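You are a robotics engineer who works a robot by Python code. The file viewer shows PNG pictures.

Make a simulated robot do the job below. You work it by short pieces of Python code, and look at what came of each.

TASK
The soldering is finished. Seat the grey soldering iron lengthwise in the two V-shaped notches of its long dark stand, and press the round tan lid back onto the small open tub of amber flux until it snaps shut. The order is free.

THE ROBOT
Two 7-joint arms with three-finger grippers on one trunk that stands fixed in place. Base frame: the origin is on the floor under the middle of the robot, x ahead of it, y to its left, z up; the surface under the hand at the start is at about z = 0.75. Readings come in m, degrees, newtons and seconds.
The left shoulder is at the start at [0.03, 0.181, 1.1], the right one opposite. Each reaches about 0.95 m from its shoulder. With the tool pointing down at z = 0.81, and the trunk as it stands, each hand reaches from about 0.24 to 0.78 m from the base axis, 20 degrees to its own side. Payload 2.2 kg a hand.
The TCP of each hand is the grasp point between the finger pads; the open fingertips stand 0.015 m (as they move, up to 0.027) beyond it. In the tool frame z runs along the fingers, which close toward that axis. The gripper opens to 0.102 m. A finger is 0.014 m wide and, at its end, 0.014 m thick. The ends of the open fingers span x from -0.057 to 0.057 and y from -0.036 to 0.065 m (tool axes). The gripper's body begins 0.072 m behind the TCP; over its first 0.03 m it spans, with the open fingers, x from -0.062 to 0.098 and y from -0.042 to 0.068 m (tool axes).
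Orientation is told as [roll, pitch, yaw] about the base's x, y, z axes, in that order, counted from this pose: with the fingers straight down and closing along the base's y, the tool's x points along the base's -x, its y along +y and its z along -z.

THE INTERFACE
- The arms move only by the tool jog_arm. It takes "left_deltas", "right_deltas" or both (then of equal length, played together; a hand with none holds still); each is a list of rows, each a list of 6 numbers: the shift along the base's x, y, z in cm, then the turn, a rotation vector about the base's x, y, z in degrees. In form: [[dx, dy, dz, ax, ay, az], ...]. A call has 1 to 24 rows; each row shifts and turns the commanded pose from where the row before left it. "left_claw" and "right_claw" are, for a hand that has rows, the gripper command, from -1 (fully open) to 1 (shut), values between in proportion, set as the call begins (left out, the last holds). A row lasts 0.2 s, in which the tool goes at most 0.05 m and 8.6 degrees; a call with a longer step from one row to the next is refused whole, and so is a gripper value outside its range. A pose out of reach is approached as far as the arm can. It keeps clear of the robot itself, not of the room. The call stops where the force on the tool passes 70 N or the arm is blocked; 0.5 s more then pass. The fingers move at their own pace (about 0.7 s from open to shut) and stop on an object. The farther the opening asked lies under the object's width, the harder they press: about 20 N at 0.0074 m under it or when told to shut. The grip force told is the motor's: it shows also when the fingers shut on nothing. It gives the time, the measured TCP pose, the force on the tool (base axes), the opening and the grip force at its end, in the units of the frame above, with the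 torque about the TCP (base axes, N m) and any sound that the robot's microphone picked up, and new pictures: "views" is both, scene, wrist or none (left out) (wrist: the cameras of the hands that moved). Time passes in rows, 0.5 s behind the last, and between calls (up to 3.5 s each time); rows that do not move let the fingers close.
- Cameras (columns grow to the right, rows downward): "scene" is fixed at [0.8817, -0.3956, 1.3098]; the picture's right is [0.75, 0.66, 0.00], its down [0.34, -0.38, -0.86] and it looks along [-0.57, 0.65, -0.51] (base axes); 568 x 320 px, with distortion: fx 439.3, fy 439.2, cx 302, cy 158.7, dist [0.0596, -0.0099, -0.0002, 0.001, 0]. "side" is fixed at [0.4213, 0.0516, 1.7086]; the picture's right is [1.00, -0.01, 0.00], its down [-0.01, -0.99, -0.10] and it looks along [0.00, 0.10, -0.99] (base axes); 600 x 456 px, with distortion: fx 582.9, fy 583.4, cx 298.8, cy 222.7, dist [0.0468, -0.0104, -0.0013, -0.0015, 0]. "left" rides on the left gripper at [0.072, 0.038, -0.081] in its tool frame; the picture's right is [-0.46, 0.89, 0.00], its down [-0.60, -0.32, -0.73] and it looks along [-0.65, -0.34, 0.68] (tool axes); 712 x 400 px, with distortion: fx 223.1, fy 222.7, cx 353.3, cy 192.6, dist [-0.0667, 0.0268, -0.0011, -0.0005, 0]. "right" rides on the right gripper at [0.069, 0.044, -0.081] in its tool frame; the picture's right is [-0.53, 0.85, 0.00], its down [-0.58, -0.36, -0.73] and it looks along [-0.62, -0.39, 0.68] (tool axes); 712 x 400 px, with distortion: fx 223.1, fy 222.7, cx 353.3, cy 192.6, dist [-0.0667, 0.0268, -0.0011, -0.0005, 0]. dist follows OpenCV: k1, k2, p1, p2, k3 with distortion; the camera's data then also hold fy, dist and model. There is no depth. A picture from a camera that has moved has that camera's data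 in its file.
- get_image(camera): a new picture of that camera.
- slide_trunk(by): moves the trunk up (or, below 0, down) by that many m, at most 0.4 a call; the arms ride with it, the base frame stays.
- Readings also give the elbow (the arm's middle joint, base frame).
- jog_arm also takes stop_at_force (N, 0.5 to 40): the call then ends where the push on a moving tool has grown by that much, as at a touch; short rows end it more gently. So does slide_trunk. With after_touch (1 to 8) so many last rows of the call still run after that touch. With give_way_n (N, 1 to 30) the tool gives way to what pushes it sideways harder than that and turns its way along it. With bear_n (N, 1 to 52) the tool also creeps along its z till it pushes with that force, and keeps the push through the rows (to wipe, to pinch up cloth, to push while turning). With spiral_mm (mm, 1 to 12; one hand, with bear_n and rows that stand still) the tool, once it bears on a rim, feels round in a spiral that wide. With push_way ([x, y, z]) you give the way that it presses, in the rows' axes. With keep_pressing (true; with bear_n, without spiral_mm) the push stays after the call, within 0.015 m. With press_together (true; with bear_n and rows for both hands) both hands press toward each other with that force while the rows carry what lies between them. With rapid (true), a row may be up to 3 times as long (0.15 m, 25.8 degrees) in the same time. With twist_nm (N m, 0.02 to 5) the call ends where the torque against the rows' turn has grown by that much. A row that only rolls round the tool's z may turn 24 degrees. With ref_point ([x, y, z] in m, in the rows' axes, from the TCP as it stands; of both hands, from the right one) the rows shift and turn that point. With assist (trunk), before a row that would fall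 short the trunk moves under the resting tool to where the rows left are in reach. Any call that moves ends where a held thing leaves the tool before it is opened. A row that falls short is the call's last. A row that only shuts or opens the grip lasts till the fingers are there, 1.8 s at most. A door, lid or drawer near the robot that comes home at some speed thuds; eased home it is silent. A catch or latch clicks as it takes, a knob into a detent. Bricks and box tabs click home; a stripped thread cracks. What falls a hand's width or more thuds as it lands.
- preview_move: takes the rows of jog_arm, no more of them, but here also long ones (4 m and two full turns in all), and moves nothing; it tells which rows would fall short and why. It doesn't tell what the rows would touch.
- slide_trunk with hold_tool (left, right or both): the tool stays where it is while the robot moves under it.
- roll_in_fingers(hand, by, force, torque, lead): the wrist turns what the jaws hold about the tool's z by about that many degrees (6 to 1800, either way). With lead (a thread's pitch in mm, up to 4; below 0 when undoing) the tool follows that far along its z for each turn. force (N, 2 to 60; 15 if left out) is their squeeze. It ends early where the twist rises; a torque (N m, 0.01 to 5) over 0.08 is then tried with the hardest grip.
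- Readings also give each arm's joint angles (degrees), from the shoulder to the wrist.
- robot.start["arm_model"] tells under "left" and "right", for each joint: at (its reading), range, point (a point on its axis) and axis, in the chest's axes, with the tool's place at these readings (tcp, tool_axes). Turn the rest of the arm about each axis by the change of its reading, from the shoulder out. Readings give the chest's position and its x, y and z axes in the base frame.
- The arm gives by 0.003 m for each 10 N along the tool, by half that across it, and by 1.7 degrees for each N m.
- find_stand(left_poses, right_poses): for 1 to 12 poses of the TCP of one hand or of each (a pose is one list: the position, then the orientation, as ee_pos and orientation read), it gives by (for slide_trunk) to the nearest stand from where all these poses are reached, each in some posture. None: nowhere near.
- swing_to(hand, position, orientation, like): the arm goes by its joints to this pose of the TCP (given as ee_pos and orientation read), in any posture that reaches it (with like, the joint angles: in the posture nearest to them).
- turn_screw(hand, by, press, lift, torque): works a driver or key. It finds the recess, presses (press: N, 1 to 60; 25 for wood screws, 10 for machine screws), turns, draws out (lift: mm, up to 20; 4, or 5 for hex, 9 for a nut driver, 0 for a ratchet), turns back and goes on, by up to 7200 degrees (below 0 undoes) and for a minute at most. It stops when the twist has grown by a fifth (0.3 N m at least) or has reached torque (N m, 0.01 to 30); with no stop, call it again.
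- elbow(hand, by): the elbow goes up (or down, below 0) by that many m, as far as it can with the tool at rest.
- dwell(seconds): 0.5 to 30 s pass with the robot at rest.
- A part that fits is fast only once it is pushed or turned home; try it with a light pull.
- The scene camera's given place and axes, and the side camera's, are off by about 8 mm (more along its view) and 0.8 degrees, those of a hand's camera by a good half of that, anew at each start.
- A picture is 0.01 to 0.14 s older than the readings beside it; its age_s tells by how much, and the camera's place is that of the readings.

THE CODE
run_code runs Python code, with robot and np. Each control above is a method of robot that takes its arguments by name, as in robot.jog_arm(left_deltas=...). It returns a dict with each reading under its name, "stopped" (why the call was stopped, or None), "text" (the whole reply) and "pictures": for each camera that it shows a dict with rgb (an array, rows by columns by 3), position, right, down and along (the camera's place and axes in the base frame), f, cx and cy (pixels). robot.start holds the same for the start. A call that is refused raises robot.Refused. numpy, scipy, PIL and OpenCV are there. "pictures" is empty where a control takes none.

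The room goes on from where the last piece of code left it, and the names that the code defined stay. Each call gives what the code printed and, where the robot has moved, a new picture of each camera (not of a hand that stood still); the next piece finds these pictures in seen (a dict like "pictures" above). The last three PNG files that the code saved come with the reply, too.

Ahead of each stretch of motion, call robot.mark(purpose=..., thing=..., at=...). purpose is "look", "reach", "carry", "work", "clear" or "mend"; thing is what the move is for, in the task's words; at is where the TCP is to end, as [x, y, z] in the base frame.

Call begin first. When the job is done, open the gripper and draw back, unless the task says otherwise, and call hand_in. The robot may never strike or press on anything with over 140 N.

Request:
begin()

```text
The code runs in /workdir/runs/start0.
time: 0.0
left_ee_pos: [0.4023, 0.2899, 1.0155]
left_orientation: [-0.2, 0.2, 0.0]
left_force: [0.0, 0.7, 1.1]
left_moment: [0.02, -0.01, 0.01]
left_grip_width: 0.1
left_grip_force: 0.0
left_joint angles: [7.9, 0.6, 11.6, 116.6, -25.8, 51.1, 8.5]
left_elbow: [0.1067, 0.3158, 1.4357]
right_ee_pos: [0.4934, -0.0329, 1.0391]
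right_orientation: [0.1, 0.0, 0.0]
right_force: [-0.3, 0.7, -0.4]
right_moment: [0.05, 0.0, -0.02]
right_grip_width: 0.0993
right_grip_force: 0.1
right_joint angles: [-23.1, 23.5, 11.4, 95.4, -21.5, 59.7, 35.7]
right_elbow: [0.2248, -0.2034, 1.4151]
trunk travel left (down, up): [-0.184, 0.356]
chest position: [0.0037, 0.0013, 1.0983]
chest axes: [[1.0, 0.0, -0.0026], [0.0, 1.0, -0.0008], [0.0026, 0.0008, 1.0]]
at 0 s; pictures: scene, right, left, side
```

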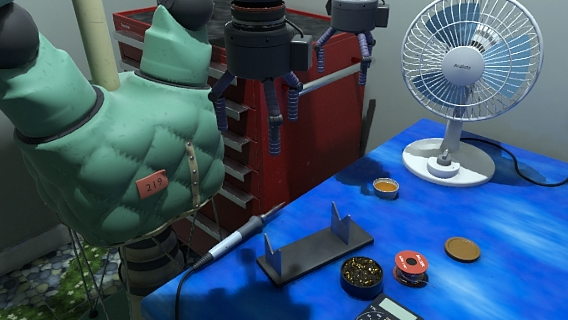

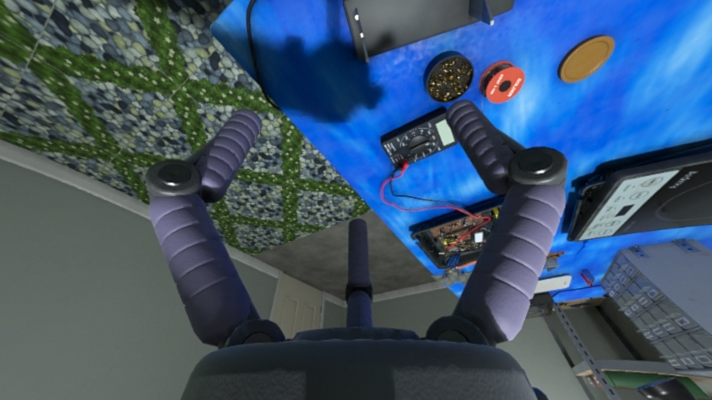

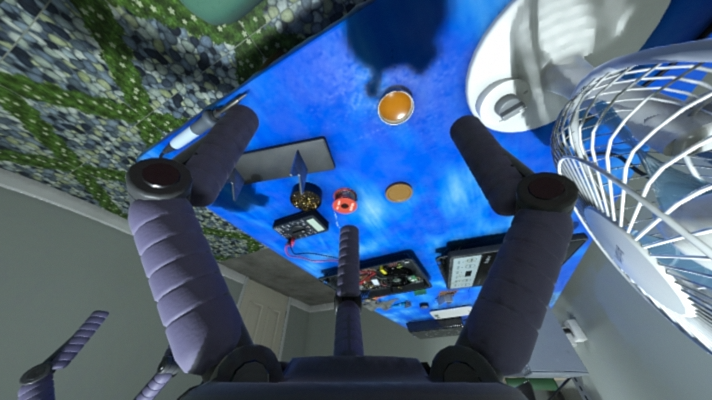

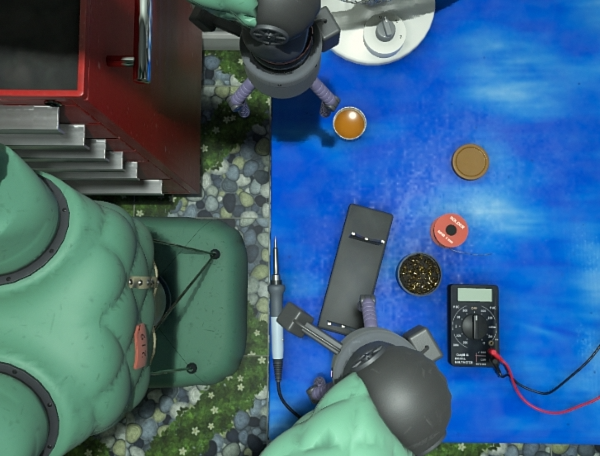

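```python
from PIL import Image
import cv2
S=robot.start
print(S.keys())
for k,p in S['pictures'].items():
    print(k,{a:(b if a!='rgb' else b.shape) for a,b in p.items()})
print(S['arm_model'])
def crop(p,box,s,name):
    im=Image.fromarray(p['rgb'] if isinstance(p,dict) else p).crop(box)
    im=im.resize((im.width*s,im.height*s),Image.BICUBIC); im.save(name)
P=S['pictures']
crop(P['side'],(240,180,480,440),4,'a.png')
crop(P['scene'],(160,160,500,320),4,'b.png')
crop(P['side'],(310,90,510,200),6,'c.png')
```

```text
dict_keys(['stopped', 'text', 'time', 'left_ee_pos', 'left_orientation', 'left_force', 'left_moment', 'left_grip_width', 'left_grip_force', 'left_joint angles', 'left_elbow', 'right_ee_pos', 'right_orientation', 'right_force', 'right_moment', 'right_grip_width', 'right_grip_force', 'right_joint angles', 'right_elbow', 'trunk travel left (down, up)', 'chest position', 'chest axes', 'pictures', 'arm_model'])
scene {'position': array([ 0.8817, -0.3956,  1.3098]), 'right': array([0.7523, 0.6588, 0.    ]), 'down': array([ 0.3357, -0.3834, -0.8604]), 'along': array([-0.5668,  0.6473, -0.5096]), 'f': 439.3, 'cx': 302.0, 'cy': 158.7, 'fy': 439.2, 'dist': array([ 0.0596, -0.0099, -0.0002,  0.001 ,  0.    ]), 'model': 'radial', 'age_s': 0.124, 'rgb': (320, 568, 3)}
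right {'position': array([0.4236, 0.0109, 1.121 ]), 'right': array([ 5.344e-01,  8.452e-01, -5.000e-04]), 'down': array([ 0.5779, -0.365 ,  0.7299]), 'along': array([ 0.6167, -0.3904, -0.6835]), 'f': 223.1, 'cx': 353.3, 'cy': 192.6, 'fy': 222.7, 'dist': array([-0.0667,  0.0268, -0.0011, -0.0005,  0.    ]), 'model': 'radial', 'age_s': 0.104, 'rgb': (400, 712, 3)}
left {'position': array([0.3301, 0.3272, 1.0963]), 'right': array([ 0.4635,  0.886 , -0.0035]), 'down': array([ 0.6061, -0.3141,  0.7307]), 'along': array([ 0.6463, -0.3408, -0.6827]), 'f': 223.1, 'cx': 353.3, 'cy': 192.6, 'fy': 222.7, 'dist': array([-0.0667,  0.0268, -0.0011, -0.0005,  0.    ]), 'model': 'radial', 'age_s': 0.096, 'rgb': (400, 712, 3)}
side {'position': array([0.4213, 0.0516, 1.7086]), 'right': array([ 1.   , -0.005,  0.   ]), 'down': array([-0.005 , -0.9947, -0.1023]), 'along': array([ 5.000e-04,  1.023e-01, -9.948e-01]), 'f': 582.9, 'cx': 298.8, 'cy': 222.7, 'fy': 583.4, 'dist': array([ 0.0468, -0.0104, -0.0013, -0.0015,  0.    ]), 'model': 'radial', 'age_s': 0.098, 'rgb': (456, 600, 3)}
{'left': {'at': [7.93, 0.64, 11.65, 116.62, -25.84, 51.1, 8.46], 'range': [[-129.0, 129.0], [-84.0, 118.0], [-26.0, 95.0], [2.0, 147.0], [-164.0, 164.0], [-115.0, 115.0], [-172.0, 172.0]], 'point': [[0.0275, 0.123, -0.1558], [0.0271, 0.1803, 0.0016], [0.0288, 0.2447, 0.1774], [0.1046, 0.3145, 0.3382], [0.2136, 0.3151, 0.2958], [0.3951, 0.2882, 0.149], [0.3954, 0.2883, 0.079]], 'axis': [[-0.0024, 0.3421, 0.9397], [-0.137, 0.9307, -0.3392], [-0.137, 0.9307, -0.3392], [-0.137, 0.9307, -0.3392], [-0.7723, 0.1141, 0.6249], [0.1471, 0.9891, 0.0012], [-0.004, -0.0006, 1.0]], 'slides': [False, False, False, False, False, False, False], 'tcp': [0.396, 0.2884, -0.0795], 'tool_axes': [[-1.0, 0.0, -0.004], [0.0, 1.0, 0.0006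], [0.004, 0.0006, -1.0]]}, 'right': {'at': [-23.13, 23.47, 11.37, 95.4, -21.47, 59.66, 35.66], 'range': [[-129.0, 129.0], [-84.0, 118.0], [-26.0, 95.0], [2.0, 147.0], [-164.0, 164.0], [-115.0, 115.0], [-172.0, 172.0]], 'point': [[0.0275, -0.1246, -0.156], [0.0271, -0.1821, 0.0013], [0.0953, -0.2136, 0.1728], [0.2219, -0.208, 0.3156], [0.3222, -0.1532, 0.2908], [0.4875, -0.0349, 0.1728], [0.4878, -0.0348, 0.1028]], 'axis': [[0.0024, 0.3437, -0.9391], [-0.3937, 0.8636, 0.315], [-0.3937, 0.8636, 0.315], [-0.3937, 0.8636, 0.315], [0.7033, 0.5036, -0.5018], [-0.5831, 0.8124, -0.0017], [0.0042, 0.0009, -1.0]], 'slides': [False, False, False, False, False, False, False], 'tcp': [0.4885, -0.0347, -0.0557], 'tool_axes': [[-1.0, 0.0, -0.0042], [0.0, 1.0, 0.0008], [0.0042, 0.0009, -1.0]]}}
at 0 s; pictures: a.png, b.png, c.png
```

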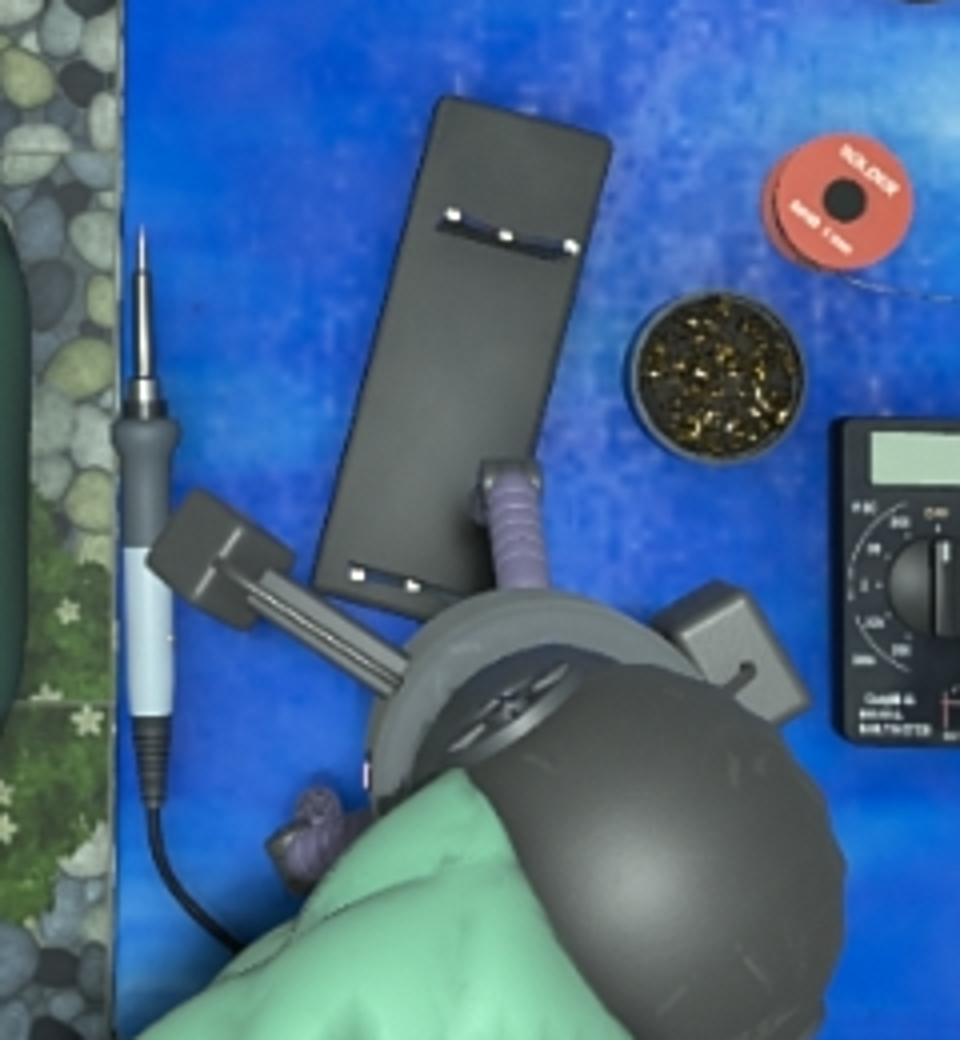

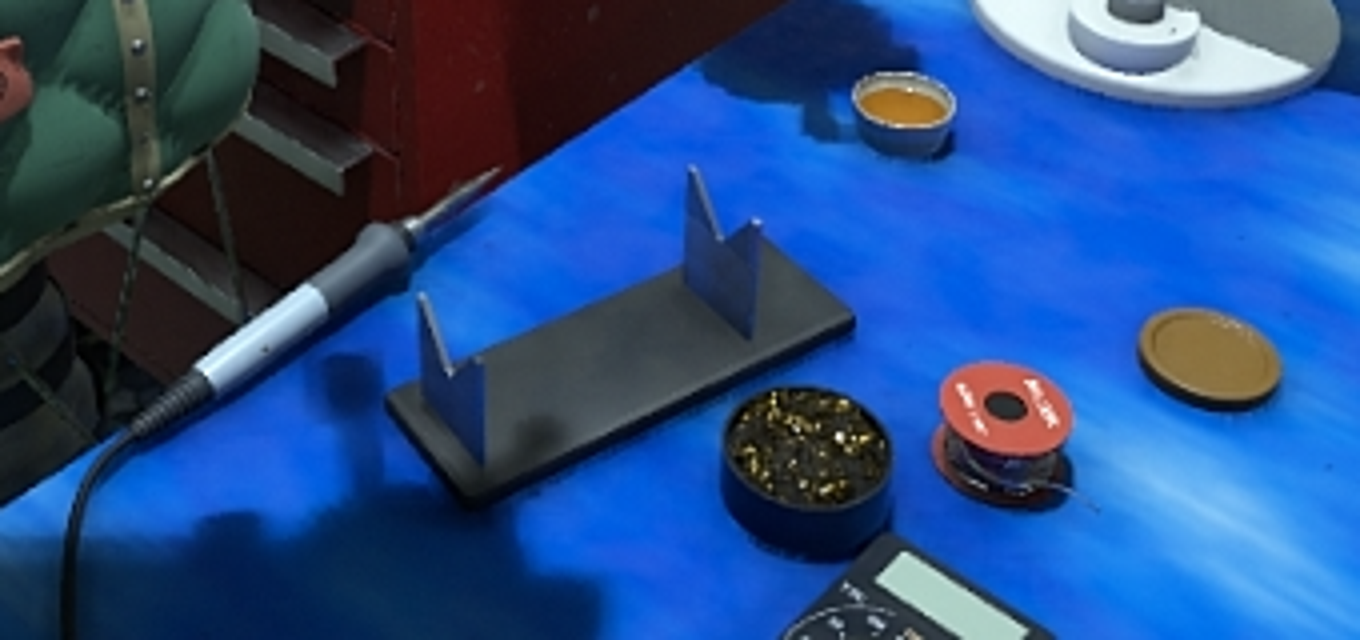

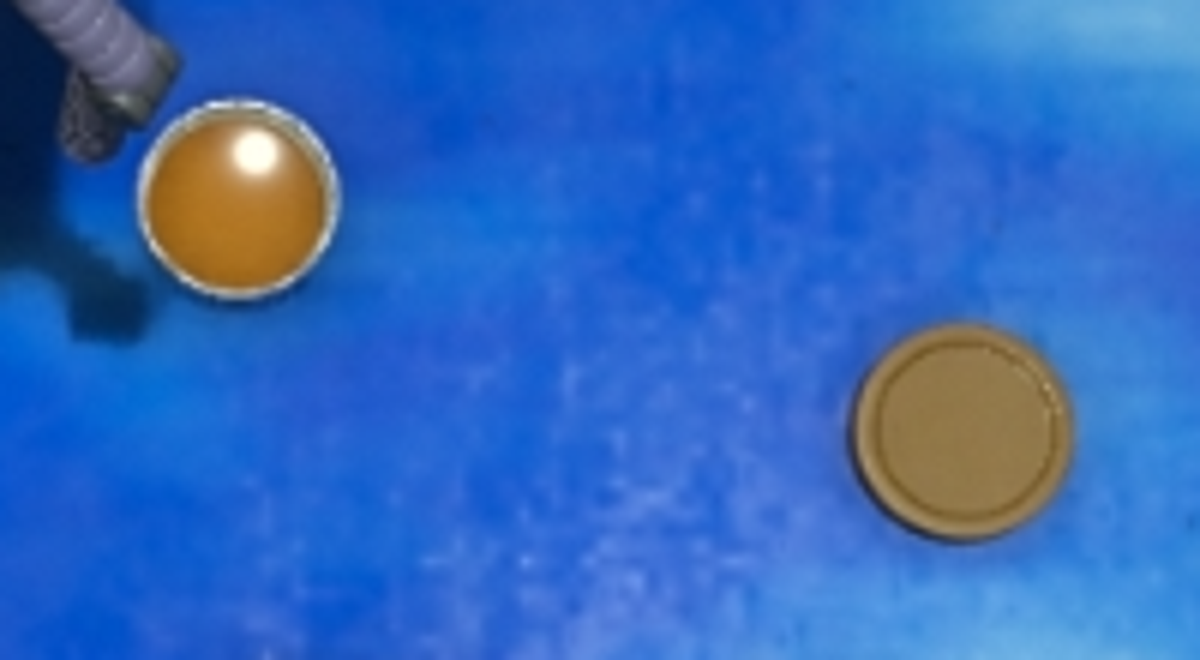

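```python
def K(p): return np.array([[p['f'],0,p['cx']],[0,p['fy'],p['cy']],[0,0,1]])
def Rm(p):
    R=np.array([p['right'],p['down'],p['along']],float)
    u,s,vt=np.linalg.svd(R); return u@vt
def ray(p,uv):
    x=cv2.undistortPointsIter(np.array([[uv]],float),K(p),np.array(p['dist'],float),None,None,(3,100,1e-10))[0,0]
    d=Rm(p).T@np.array([x[0],x[1],1]); return np.array(p['position'],float),d/np.linalg.norm(d)
def onz(p,uv,z):
    o,d=ray(p,uv); return o+d*(z-o[2])/d[2]
def proj(p,X):
    X=np.atleast_2d(X).astype(float); c=(X-p['position'])@Rm(p).T
    uv,_=cv2.projectPoints(c,np.zeros(3),np.zeros(3),K(p),np.array(p['dist'],float)); return uv[:,0]
def tri(*obs):
    A=np.zeros((3,3));b=np.zeros(3);rs=[]
    for p,uv in obs:
        o,d=ray(p,uv);M=np.eye(3)-np.outer(d,d);A+=M;b+=M@o;rs.append((o,M))
    X=np.linalg.solve(A,b); return X,[round(float(np.linalg.norm(M@(X-o))),4) for o,M in rs]
np.set_printoptions(precision=4,suppress=True)
def cp(box,s,x,y): return (box[0]+(x+.5)/s-.5, box[1]+(y+.5)/s-.5)
a=lambda x,y:cp((240,180),4,x,y); b=lambda x,y:cp((160,160),4,x,y); c=lambda x,y:cp((310,90),6,x,y)
F={'tip':(a(142,227),b(500,168)),'grey/white':(a(148,547),b(315,297)),'white end':(a(151,716),b(204,372)),'relief end':(a(154,808),b(135,430)),
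'farV_L':(a(453,214),b(692,167)),'farV_c':(a(505,236),b(721,240)),'farV_R':(a(571,246),b(756,221)),
'nearV_L':(a(357,574),b(422,295)),'nearV_c':(a(412,586),b(449,373)),
'base far R':(a(611,140),b(857,316)),'base near L':(a(313,588),b(385,398)),
'tub':(c(239,199),b(904,99)),'lid':(c(965,430),b(1211,353)),'solder':(a(845,200),b(1006,406))}
for k,(u,v) in F.items(): print(k,*tri((P['side'],u),(P['scene'],v)))
crop(P['left'],(140,70,440,240),4,'a.png')
crop(P['right'],(330,0,630,120),4,'b.png')
```

```text
tip [0.3827 0.1238 0.783 ] [0.0018, 0.0018]
grey/white [ 0.385  -0.0022  0.7809] [0.0019, 0.0019]
white end [ 0.3863 -0.067   0.7814] [0.0017, 0.0017]
relief end [ 0.3868 -0.1036  0.7751] [0.0024, 0.0024]
farV_L [0.5015 0.124  0.8409] [0.0012, 0.0012]
farV_c [0.5238 0.1176 0.8149] [0.0012, 0.0012]
farV_R [0.5455 0.1119 0.8401] [0.0011, 0.0011]
nearV_L [ 0.4645 -0.0095  0.831 ] [0.0017, 0.0017]
nearV_c [ 0.4864 -0.0162  0.8061] [0.0022, 0.0022]
base far R [0.5723 0.1596 0.7714] [0.0011, 0.0011]
base near L [ 0.4496 -0.0195  0.7718] [0.0025, 0.0025]
tub [0.5036 0.3077 0.7856] [0.0011, 0.0011]
lid [0.7017 0.2469 0.768 ] [0.0012, 0.0012]
solder [0.6605 0.1329 0.7912] [0.0013, 0.0013]
at 0 s; pictures: a.png, b.png
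```

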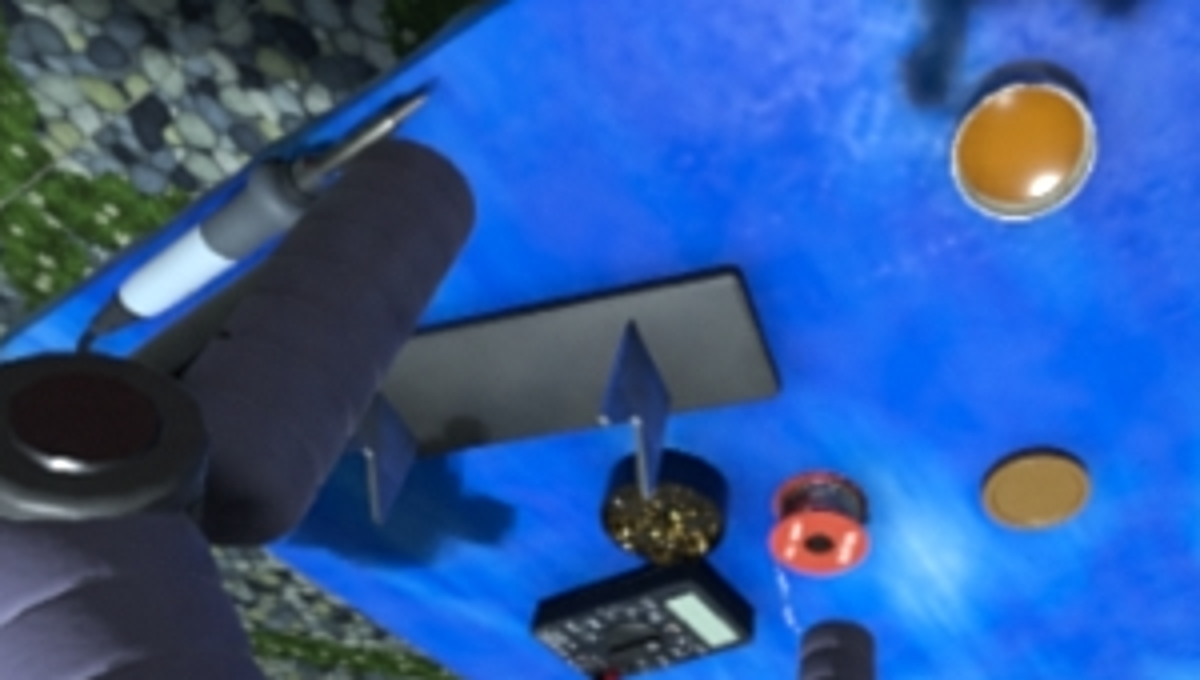

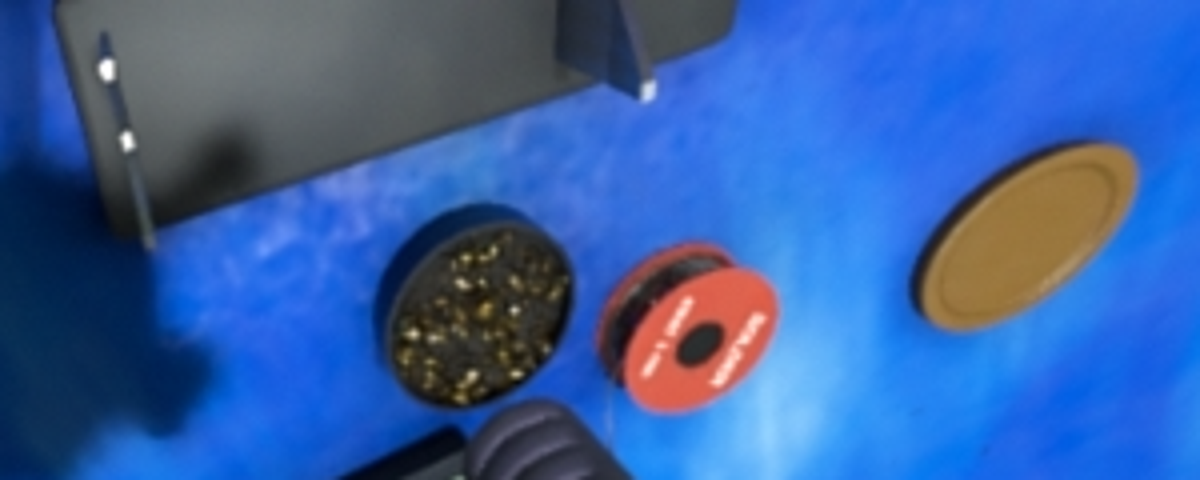

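```python
crop(P['scene'],(195,0,405,165),6,'a.png')
crop(P['right'],(130,80,590,360),3,'b.png')
crop(P['left'],(120,80,590,360),3,'c.png')
```

```text
at 0 s; pictures: a.png, b.png, c.png
```

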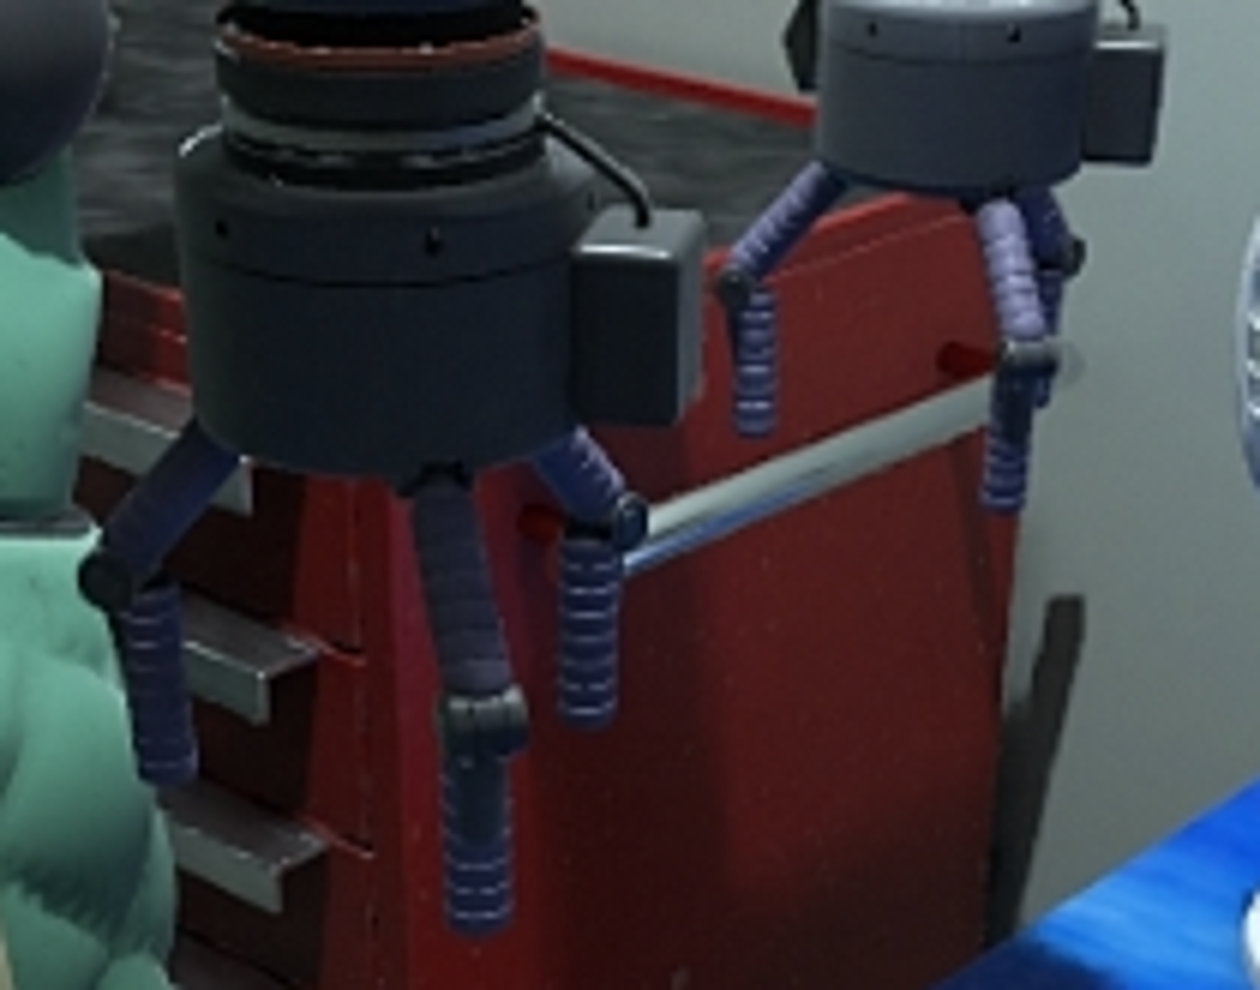

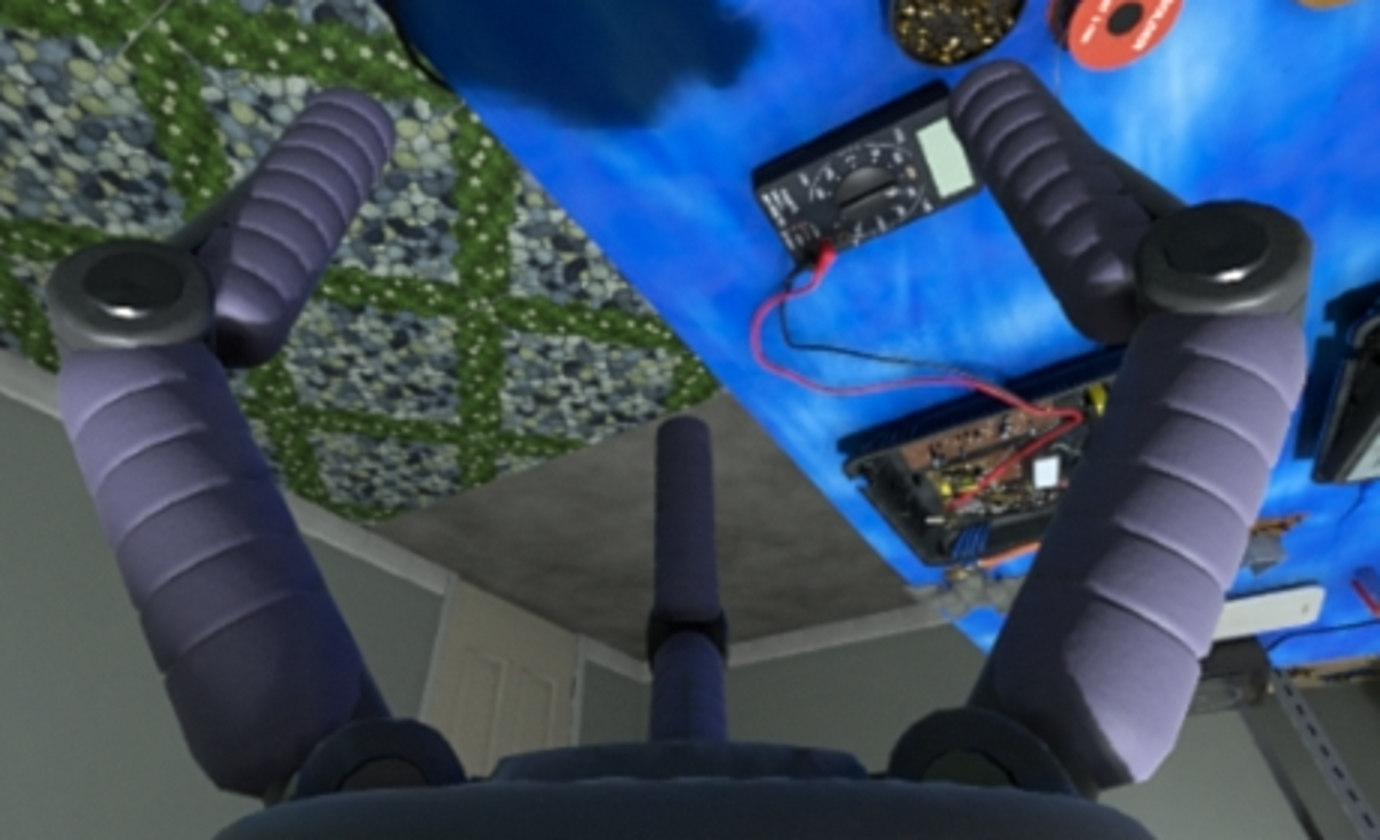

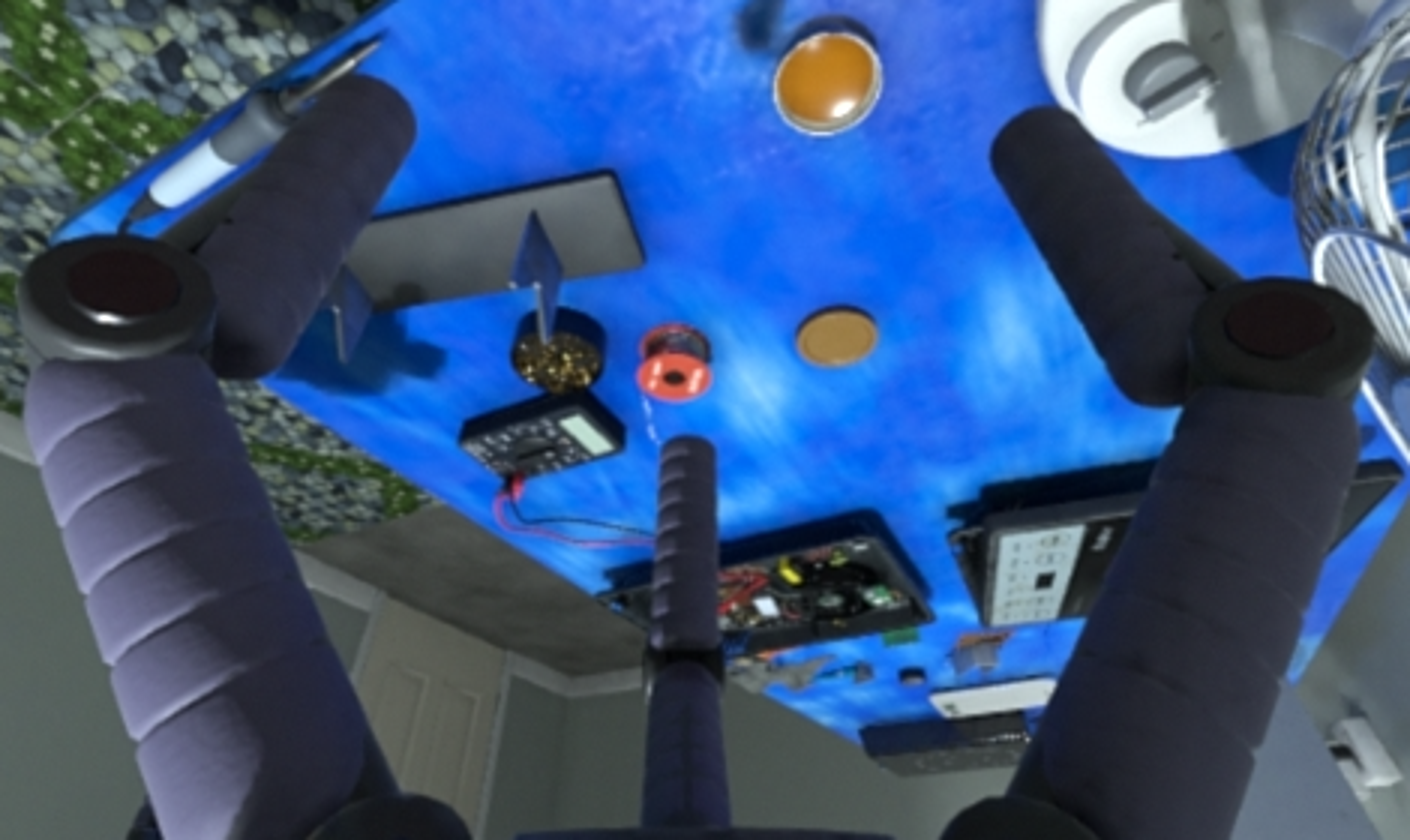

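```python
from scipy.spatial.transform import Rotation as Ro
from PIL import ImageDraw
R0=np.diag([-1.,1,-1])
def Rtool(o): return Ro.from_euler('xyz',o,degrees=True).as_matrix()@R0
def pose(r,h): return np.array(r[h+'_ee_pos'],float),Rtool(r[h+'_orientation'])
def circ(c,r,n=48):
    t=np.linspace(0,2*np.pi,n+1); return np.array(c)+r*np.c_[np.cos(t),np.sin(t),0*t]
def fingers(w,ztip):
    L=[]
    for an in (90,210,330):
        c=(w/2+.007)*np.array([np.cos(np.radians(an)),np.sin(np.radians(an)),0])
        for z in (ztip,ztip-.02,ztip-.04): L.append(circ(c+[0,0,z],.007))
    return L
def overlay(p,curves,box,s,name,col=(255,255,0)):
    im=Image.fromarray(p['rgb']).crop(box); im=im.resize((im.width*s,im.height*s),Image.BICUBIC); d=ImageDraw.Draw(im)
    for C in curves:
        uv=(proj(p,C)-np.array(box[:2])+.5)*s-.5
        if len(uv)==1: x,y=uv[0]; d.ellipse([x-2,y-2,x+2,y+2],outline=(255,0,0))
        else: d.line([tuple(q) for q in uv],fill=col)
    im.save(name)
def W(r,h,L):
    t,R=pose(r,h); return [C@R.T+t for C in L]
fr=W(S,'right',fingers(.102,.015)); fl=W(S,'left',fingers(.102,.015))
overlay(P['scene'],fr+fl,(195,0,405,165),6,'a.png')
overlay(P['right'],fr,(130,80,590,360),3,'b.png')
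overlay(P['left'],fl,(120,80,590,360),3,'c.png')
```

```text
at 0 s; pictures: a.png, b.png, c.png
```

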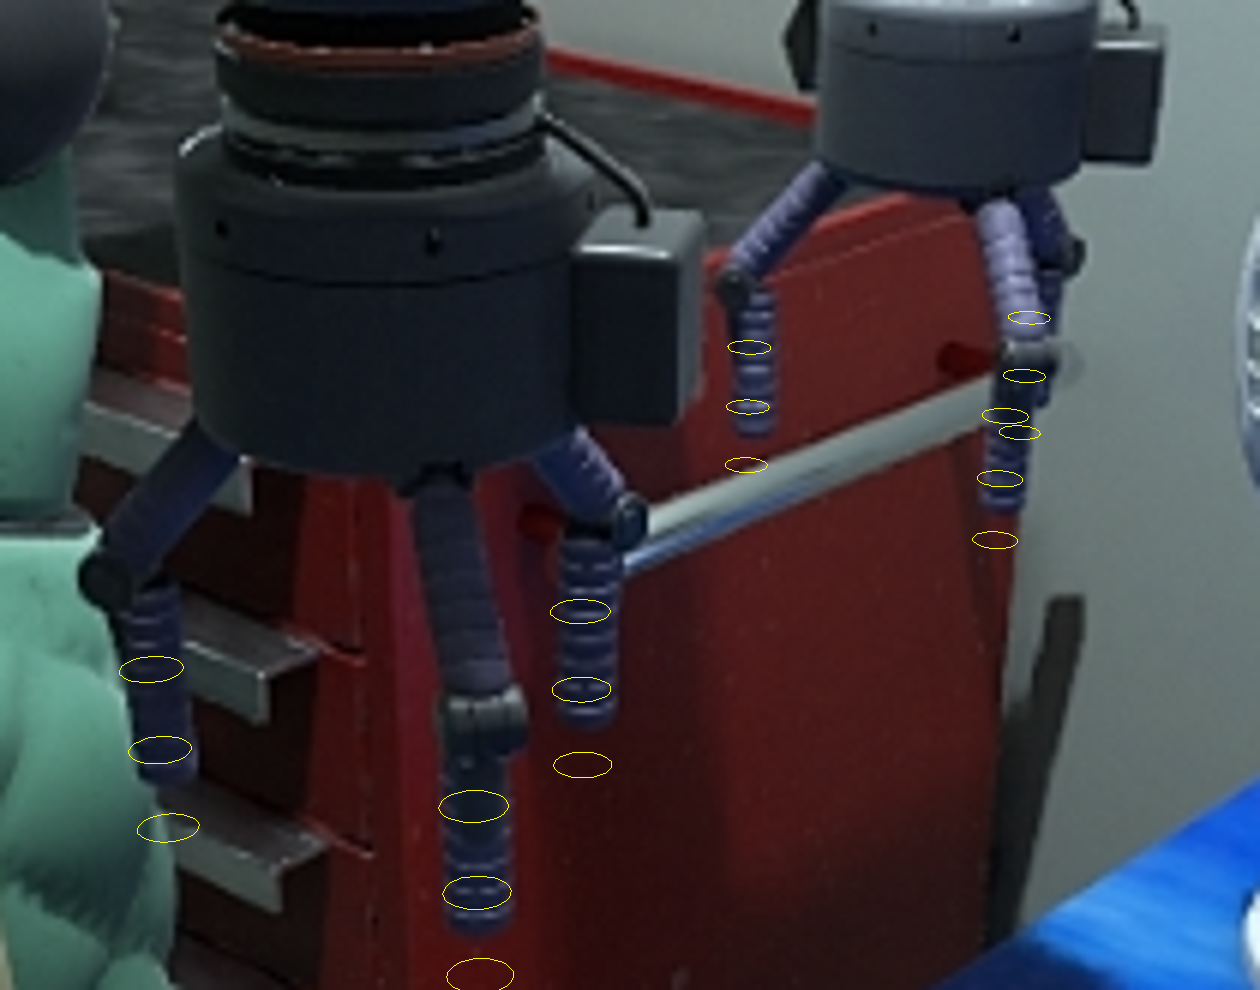

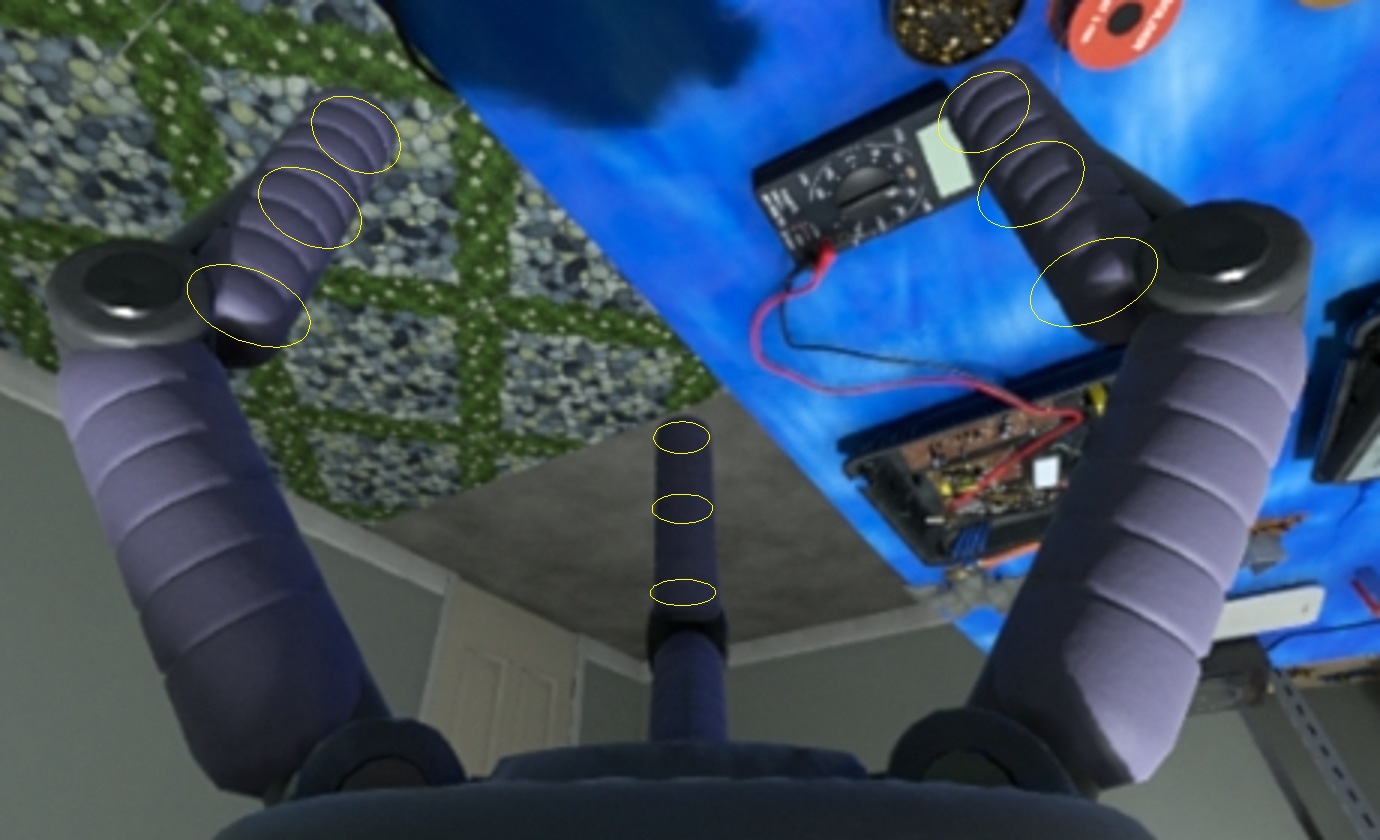

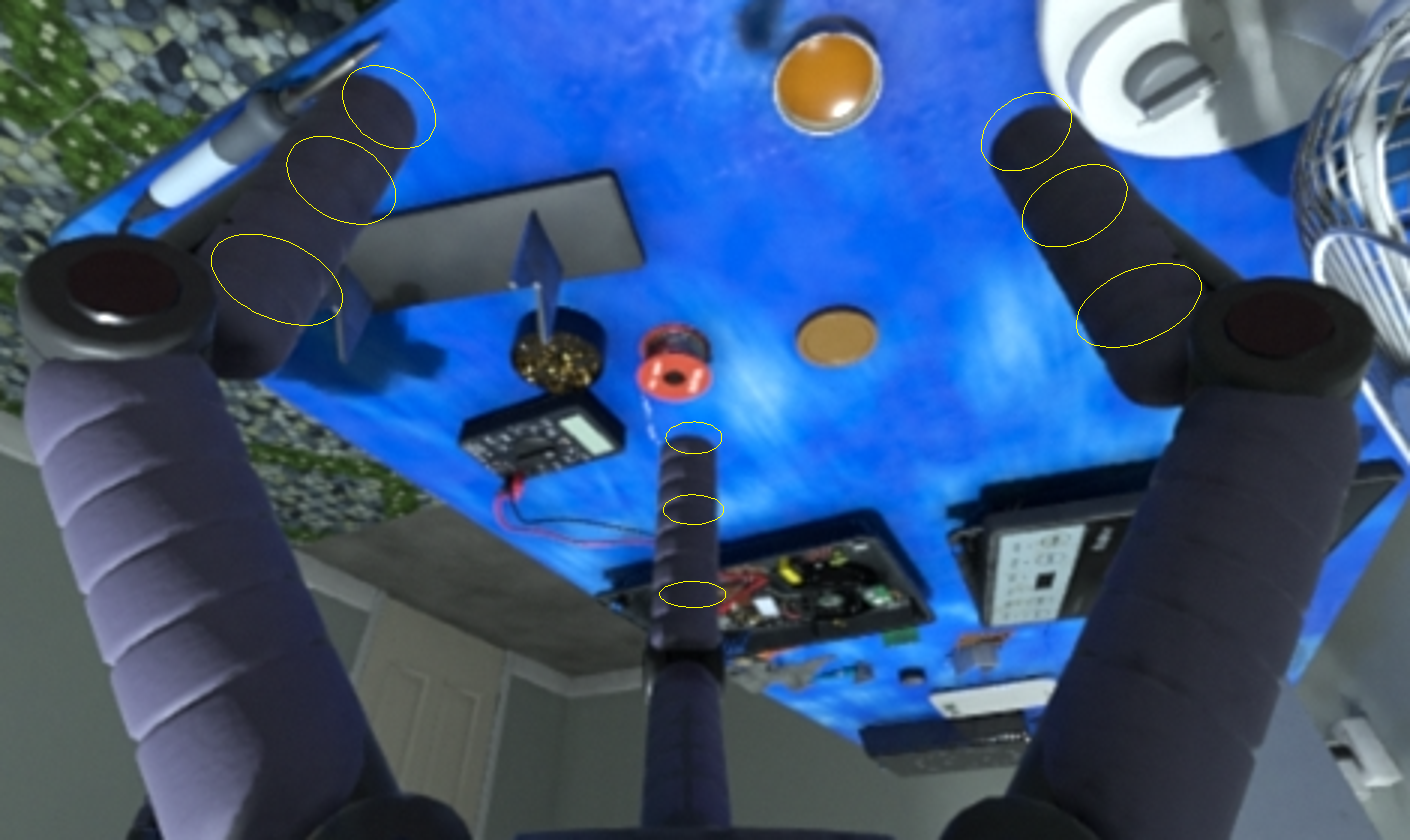

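```python
from scipy.optimize import least_squares
CN=['scene','side','left','right']
def corr(p,x):
    R=Rm(p); q=dict(p); q['position']=np.array(p['position'],float)+R.T@x[:3]
    R2=Ro.from_rotvec(x[3:6]).as_matrix()@R; q['right'],q['down'],q['along']=R2; return q
OBS=[]  # (cam, picture, name or xyz, uv, sigma)
def add(cam,p,k,uv,s=.5): OBS.append((cam,p,k,np.array(uv,float),s))
for k,(u,v) in F.items():
    sg=1.5 if k in('grey/white','white end','relief end','base far R','base near L') else .4
    add('side',P['side'],k,u,sg); add('scene',P['scene'],k,v,sg)
l=lambda x,y:cp((140,70),4,x,y); rr=lambda x,y:cp((330,0),4,x,y)
for k,uv,s in [('tip',l(430,95),1),('tub',l(1024,149),.6),('lid',l(1035,492),.5),('solder',l(819,543),.4),('farV_L',l(604,419),.5),('farV_c',l(636,421),.5),('farV_R',l(646,494),1),('nearV_c',l(367,452),.7)]: add('left',P['left'],k,uv,s)
for k,uv,s in [('nearV_L',rr(107,69),.4),('nearV_c',rr(127,141),.4),('farV_R',rr(648,90),.4),('solder',rr(701,345),.4),('lid',rr(1030,238),.7)]: add('right',P['right'],k,uv,s)
def tips(r,h,w,z):
    t,R=pose(r,h); return [t+R@np.array([(w/2+.007)*np.cos(np.radians(an)),(w/2+.007)*np.sin(np.radians(an)),z]) for an in (90,210,330)]
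s6=lambda x,y:cp((195,0),6,x,y)
T=tips(S,'right',.102,.014)
for X,uv in zip(T,[s6(587,716),s6(480,921),s6(166,775)]): add('scene',P['scene'],X,uv,.6)
for X,uv in zip(T,[(994,101),(684,433),(350,127)]): add('right',P['right'],X,cp((130,80),3,*uv),1)
T=tips(S,'left',.102,.014)
for X,uv in zip(T[1:],[s6(1001,506),s6(754,431)]): add('scene',P['scene'],X,uv,.6)
for X,uv in zip(T,[(1037,144),(688,450),(370,116)]): add('left',P['left'],X,cp((120,80),3,*uv),1)
CX={c:np.zeros(6) for c in CN}; PT={}
def ba(verbose=True):
    names=sorted({o[2] for o in OBS if isinstance(o[2],str)})
    for n in names:
        if n not in PT: PT[n]=tri(*[(corr(o[1],CX[o[0]]),o[3]) for o in OBS if isinstance(o[2],str) and o[2]==n])[0]
    def res(x):
        out=[]
        for cam,p,k,uv,s in OBS:
            i=CN.index(cam); X=x[24+3*names.index(k):27+3*names.index(k)] if isinstance(k,str) else k
            out+=list((proj(corr(p,x[6*i:6*i+6]),X)[0]-uv)/s)
        for i,c in enumerate(CN):
            f=1 if i<2 else .55
            out+=list(x[6*i:6*i+3]/(np.array([.005,.005,.008])*f))+list(x[6*i+3:6*i+6]/(np.radians(.55)*f))
        return np.array(out)
    x0=np.r_[np.concatenate([CX[c] for c in CN]),np.concatenate([PT[n] for n in names])]
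    r=least_squares(res,x0,x_scale=.005,loss='soft_l1',f_scale=2)
    C=np.linalg.inv(r.jac.T@r.jac); sd=np.sqrt(np.diag(C))
    for i,c in enumerate(CN): CX[c]=r.x[6*i:6*i+6]; print(c,CX[c][:3],np.degrees(CX[c][3:]))
    for i,n in enumerate(names):
        PT[n]=r.x[24+3*i:27+3*i]
        if verbose: print(n,PT[n],sd[24+3*i:27+3*i])
    e=res(r.x)[:2*len(OBS)].reshape(-1,2)
    print('rms',np.sqrt((e**2).mean()),[(o[0],o[2],ee.round(1)) for o,ee in zip(OBS,e) if abs(ee).max()>2])
ba()
```

```text
scene [0.0014 0.0094 0.0038] [0.0828 0.1568 0.3862]
side [0.002  0.0017 0.0007] [0.0119 0.4073 0.3414]
left [ 0.0003 -0.0022  0.0036] [ 0.1516 -0.2207  0.0801]
right [0.0003 0.0013 0.0018] [ 0.2639  0.3371 -0.2487]
base far R [0.5705 0.1611 0.7574] [0.0022 0.0026 0.0043]
base near L [ 0.4477 -0.0205  0.7574] [0.0023 0.0022 0.0041]
farV_L [0.4995 0.1248 0.827 ] [0.0009 0.0009 0.0012]
farV_R [0.5441 0.1122 0.8268] [0.0009 0.0009 0.0013]
farV_c [0.5222 0.1182 0.8018] [0.001  0.0009 0.0013]
grey/white [ 0.3821 -0.0034  0.766 ] [0.0024 0.0022 0.0043]
lid [0.7001 0.2502 0.7548] [0.0014 0.0014 0.0018]
nearV_L [ 0.4631 -0.0105  0.8175] [0.0009 0.0008 0.0013]
nearV_c [ 0.4852 -0.0169  0.7924] [0.0009 0.0009 0.0014]
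relief end [ 0.3848 -0.1058  0.7605] [0.0025 0.0021 0.0041]
solder [0.6596 0.1341 0.778 ] [0.0012 0.001  0.0015]
tip [0.3789 0.1244 0.7674] [0.001  0.001  0.0017]
tub [0.4997 0.3113 0.7701] [0.0011 0.0012 0.0017]
white end [ 0.384  -0.069   0.7669] [0.0025 0.0021 0.0041]
rms 0.4260331587141394 []
at 0 s; pictures: none, as the robot has not moved
```

```python
def C(cam,p=None): return corr((p if p is not None else P)[cam],CX[cam])
for uv,z in [((142,227),.766),((144,380),.763),((146,432),.762),((147,500),.761),((150,640),.759),((151,716),.758),((154,808),.757),((119,432),.749),((114,432),.762),((178,432),.762),((122,500),.761),((172,500),.761),((126,640),.759),((173,640),.759)]:
    print(uv,onz(C('side'),a(*uv),z))
def path(r,h,wps,n=None,vmax=.035,wmax=6.):
    """rows through waypoints [(pos,ori)], smooth start and end, rounded corners"""
    t,R=pose(r,h); ps=[t]+[np.array(w[0],float) for w in wps]
    rv=[np.zeros(3)]+[Ro.from_matrix(Rtool(w[1])@R.T).as_rotvec() for w in wps]
    Q=np.c_[np.array(ps),np.array(rv)]
    seg=[max(np.linalg.norm(Q[i+1,:3]-Q[i,:3])/vmax,np.degrees(np.linalg.norm(Q[i+1,3:]-Q[i,3:]))/wmax,1e-6) for i in range(len(Q)-1)]
    s=np.r_[0,np.cumsum(seg)]
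    n=n or int(min(24,max(2,np.ceil(s[-1]*1.5))))
    u=np.linspace(0,1,n+1); u=(3*u**2-2*u**3)*s[-1]
    X=np.array([np.interp(u,s,Q[:,j]) for j in range(6)]).T
    if len(wps)>1: X[1:-1]=.25*X[:-2]+.5*X[1:-1]+.25*X[2:]
    rows=[]
    for i in range(n):
        d=Ro.from_rotvec(X[i+1,3:])*Ro.from_rotvec(X[i,3:]).inv()
        rows.append([float(v) for v in np.r_[(X[i+1,:3]-X[i,:3])*100,np.degrees(d.as_rotvec())]])
    return rows
def claw(w): return float(1-2*w/.102)
def show(r,h):
    print('stopped:',r['stopped']); print({k:r[k] for k in r if k.startswith(h)}); print([l for l in r['text'].split('\n') if not l.startswith(('left_','right_','chest axes'))])
rows=path(S,'right',[([.376,.005,.835],[0,0,31.3])])
print(len(rows)); print(robot.preview_move(right_deltas=rows+[[0,0,-6,0,0,0],[0,0,10,0,0,0],[12,3,0,0,0,-17],[0,0,-5,0,0,0]])['text'])
print(robot.preview_move(left_deltas=[[29.8,-4,-18,0,0,0],[0,0,-6,0,0,0],[0,0,6,0,0,0],[-20,6,0,0,0,0],[0,0,-4,0,0,0]])['text'])
```

```text
(142, 227) [0.3787 0.1244 0.766 ]
(144, 380) [0.3798 0.0627 0.763 ]
(146, 432) [0.3807 0.0419 0.762 ]
(147, 500) [0.3812 0.0147 0.761 ]
(150, 640) [ 0.3827 -0.0407  0.759 ]
(151, 716) [ 0.3832 -0.0706  0.758 ]
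(154, 808) [ 0.3846 -0.1065  0.757 ]
(119, 432) [0.3691 0.0418 0.749 ]
(114, 432) [0.3678 0.0419 0.762 ]
(178, 432) [0.3936 0.0419 0.762 ]
(122, 500) [0.3711 0.0147 0.761 ]
(172, 500) [0.3913 0.0148 0.761 ]
(126, 640) [ 0.3731 -0.0407  0.759 ]
(173, 640) [ 0.3919 -0.0407  0.759 ]
11
every row is in reach
every row is in reach
at 0 s; pictures: scene, side
```

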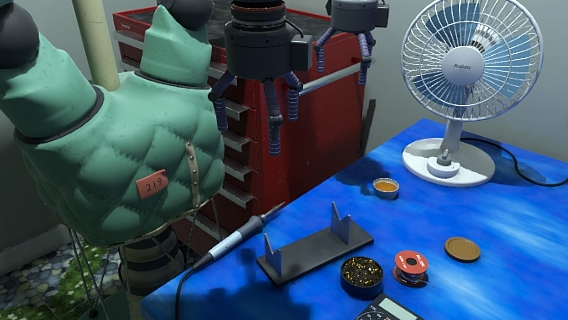

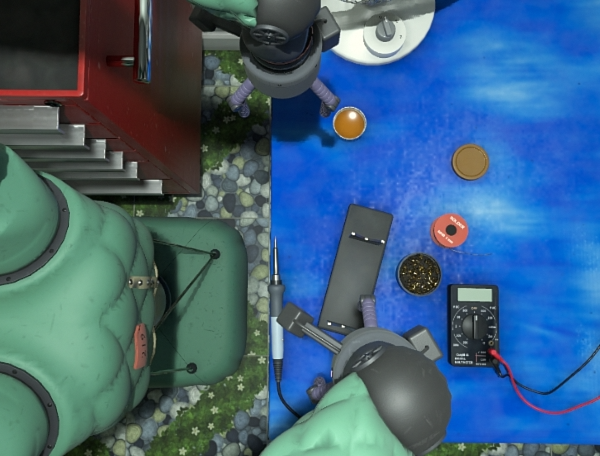

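```python
robot.mark(purpose="reach",thing="grey soldering iron",at=[.376,.002,.778])
rows=path(S,'right',[([.376,.002,.86],[0,0,31.3]),([.376,.002,.815],[0,0,31.3])])
r=robot.jog_arm(right_deltas=rows,right_claw=claw(.066),views='both'); show(r,'right'); r1=r
```

```text
stopped: None
{'right_ee_pos': [0.3753, 0.0001, 0.8164], 'right_orientation': [0.0, 0.0, 31.3], 'right_force': [-0.1, -0.9, -0.5], 'right_moment': [-0.03, -0.01, 0.0], 'right_grip_width': 0.0636, 'right_grip_force': 0.1, 'right_joint angles': [-23.9, 28.3, 33.2, 107.5, -45.2, 26.3, 35.9], 'right_elbow': [0.2781, -0.1514, 1.3439], "right joints allow a turn about the tool's z of": [150.0, -210.0]}
['time: 3.8', "right joints allow a turn about the tool's z of: [150.0, -210.0]", 'trunk travel left (down, up): [-0.184, 0.356]', 'chest position: [0.0036, 0.0015, 1.0983]']
at 4 s; pictures: scene, right, side
```

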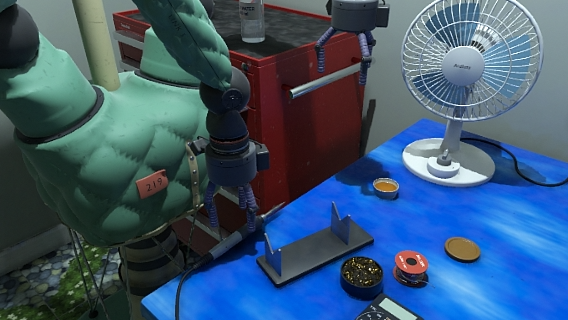

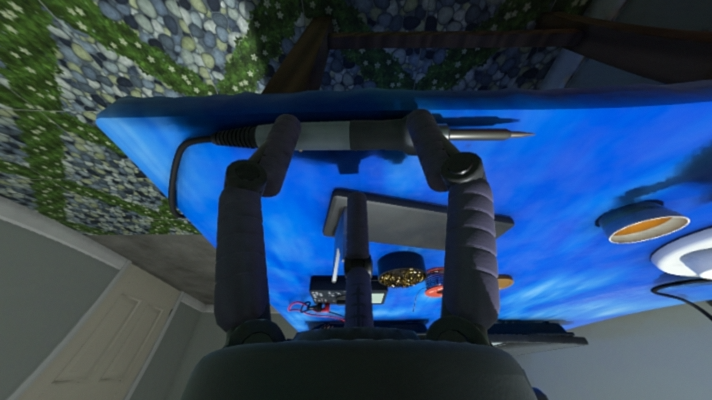

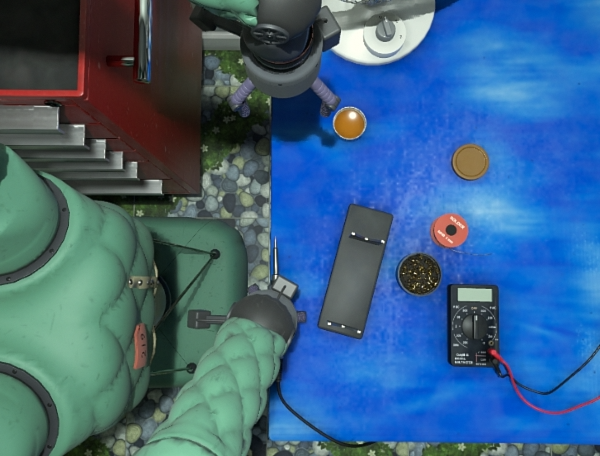

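```python
P1=dict(seen)
def ironcurves(p0,d,prof):
    d=np.array(d,float); d/=np.linalg.norm(d); e1=np.cross(d,[0,0,1]); e1/=np.linalg.norm(e1); e2=np.cross(e1,d)
    t=np.linspace(0,2*np.pi,33)
    return [np.array(p0)+d*s+r_*(np.outer(np.cos(t),e1)+np.outer(np.sin(t),e2)) for s,r_ in prof]
prof=[(.1244,.0005),(.107,.003),(.063,.003),(.042,.013),(-.004,.0098),(-.0706,.008),(-.1065,.004)]
ic=ironcurves([.3816,0,.7605],[-.0235,1,.045],prof)
fr=W(r1,'right',fingers(.066,.024))
overlay(C('right',P1),ic+fr,(190,90,550,300),4,'a.png')
overlay(C('scene',P1),ic+fr,(180,170,320,290),9,'b.png')
crop(P1['side'],(305,195,405,345),7,'c.png')
```

```text
at 4 s; pictures: a.png, b.png, c.png
```

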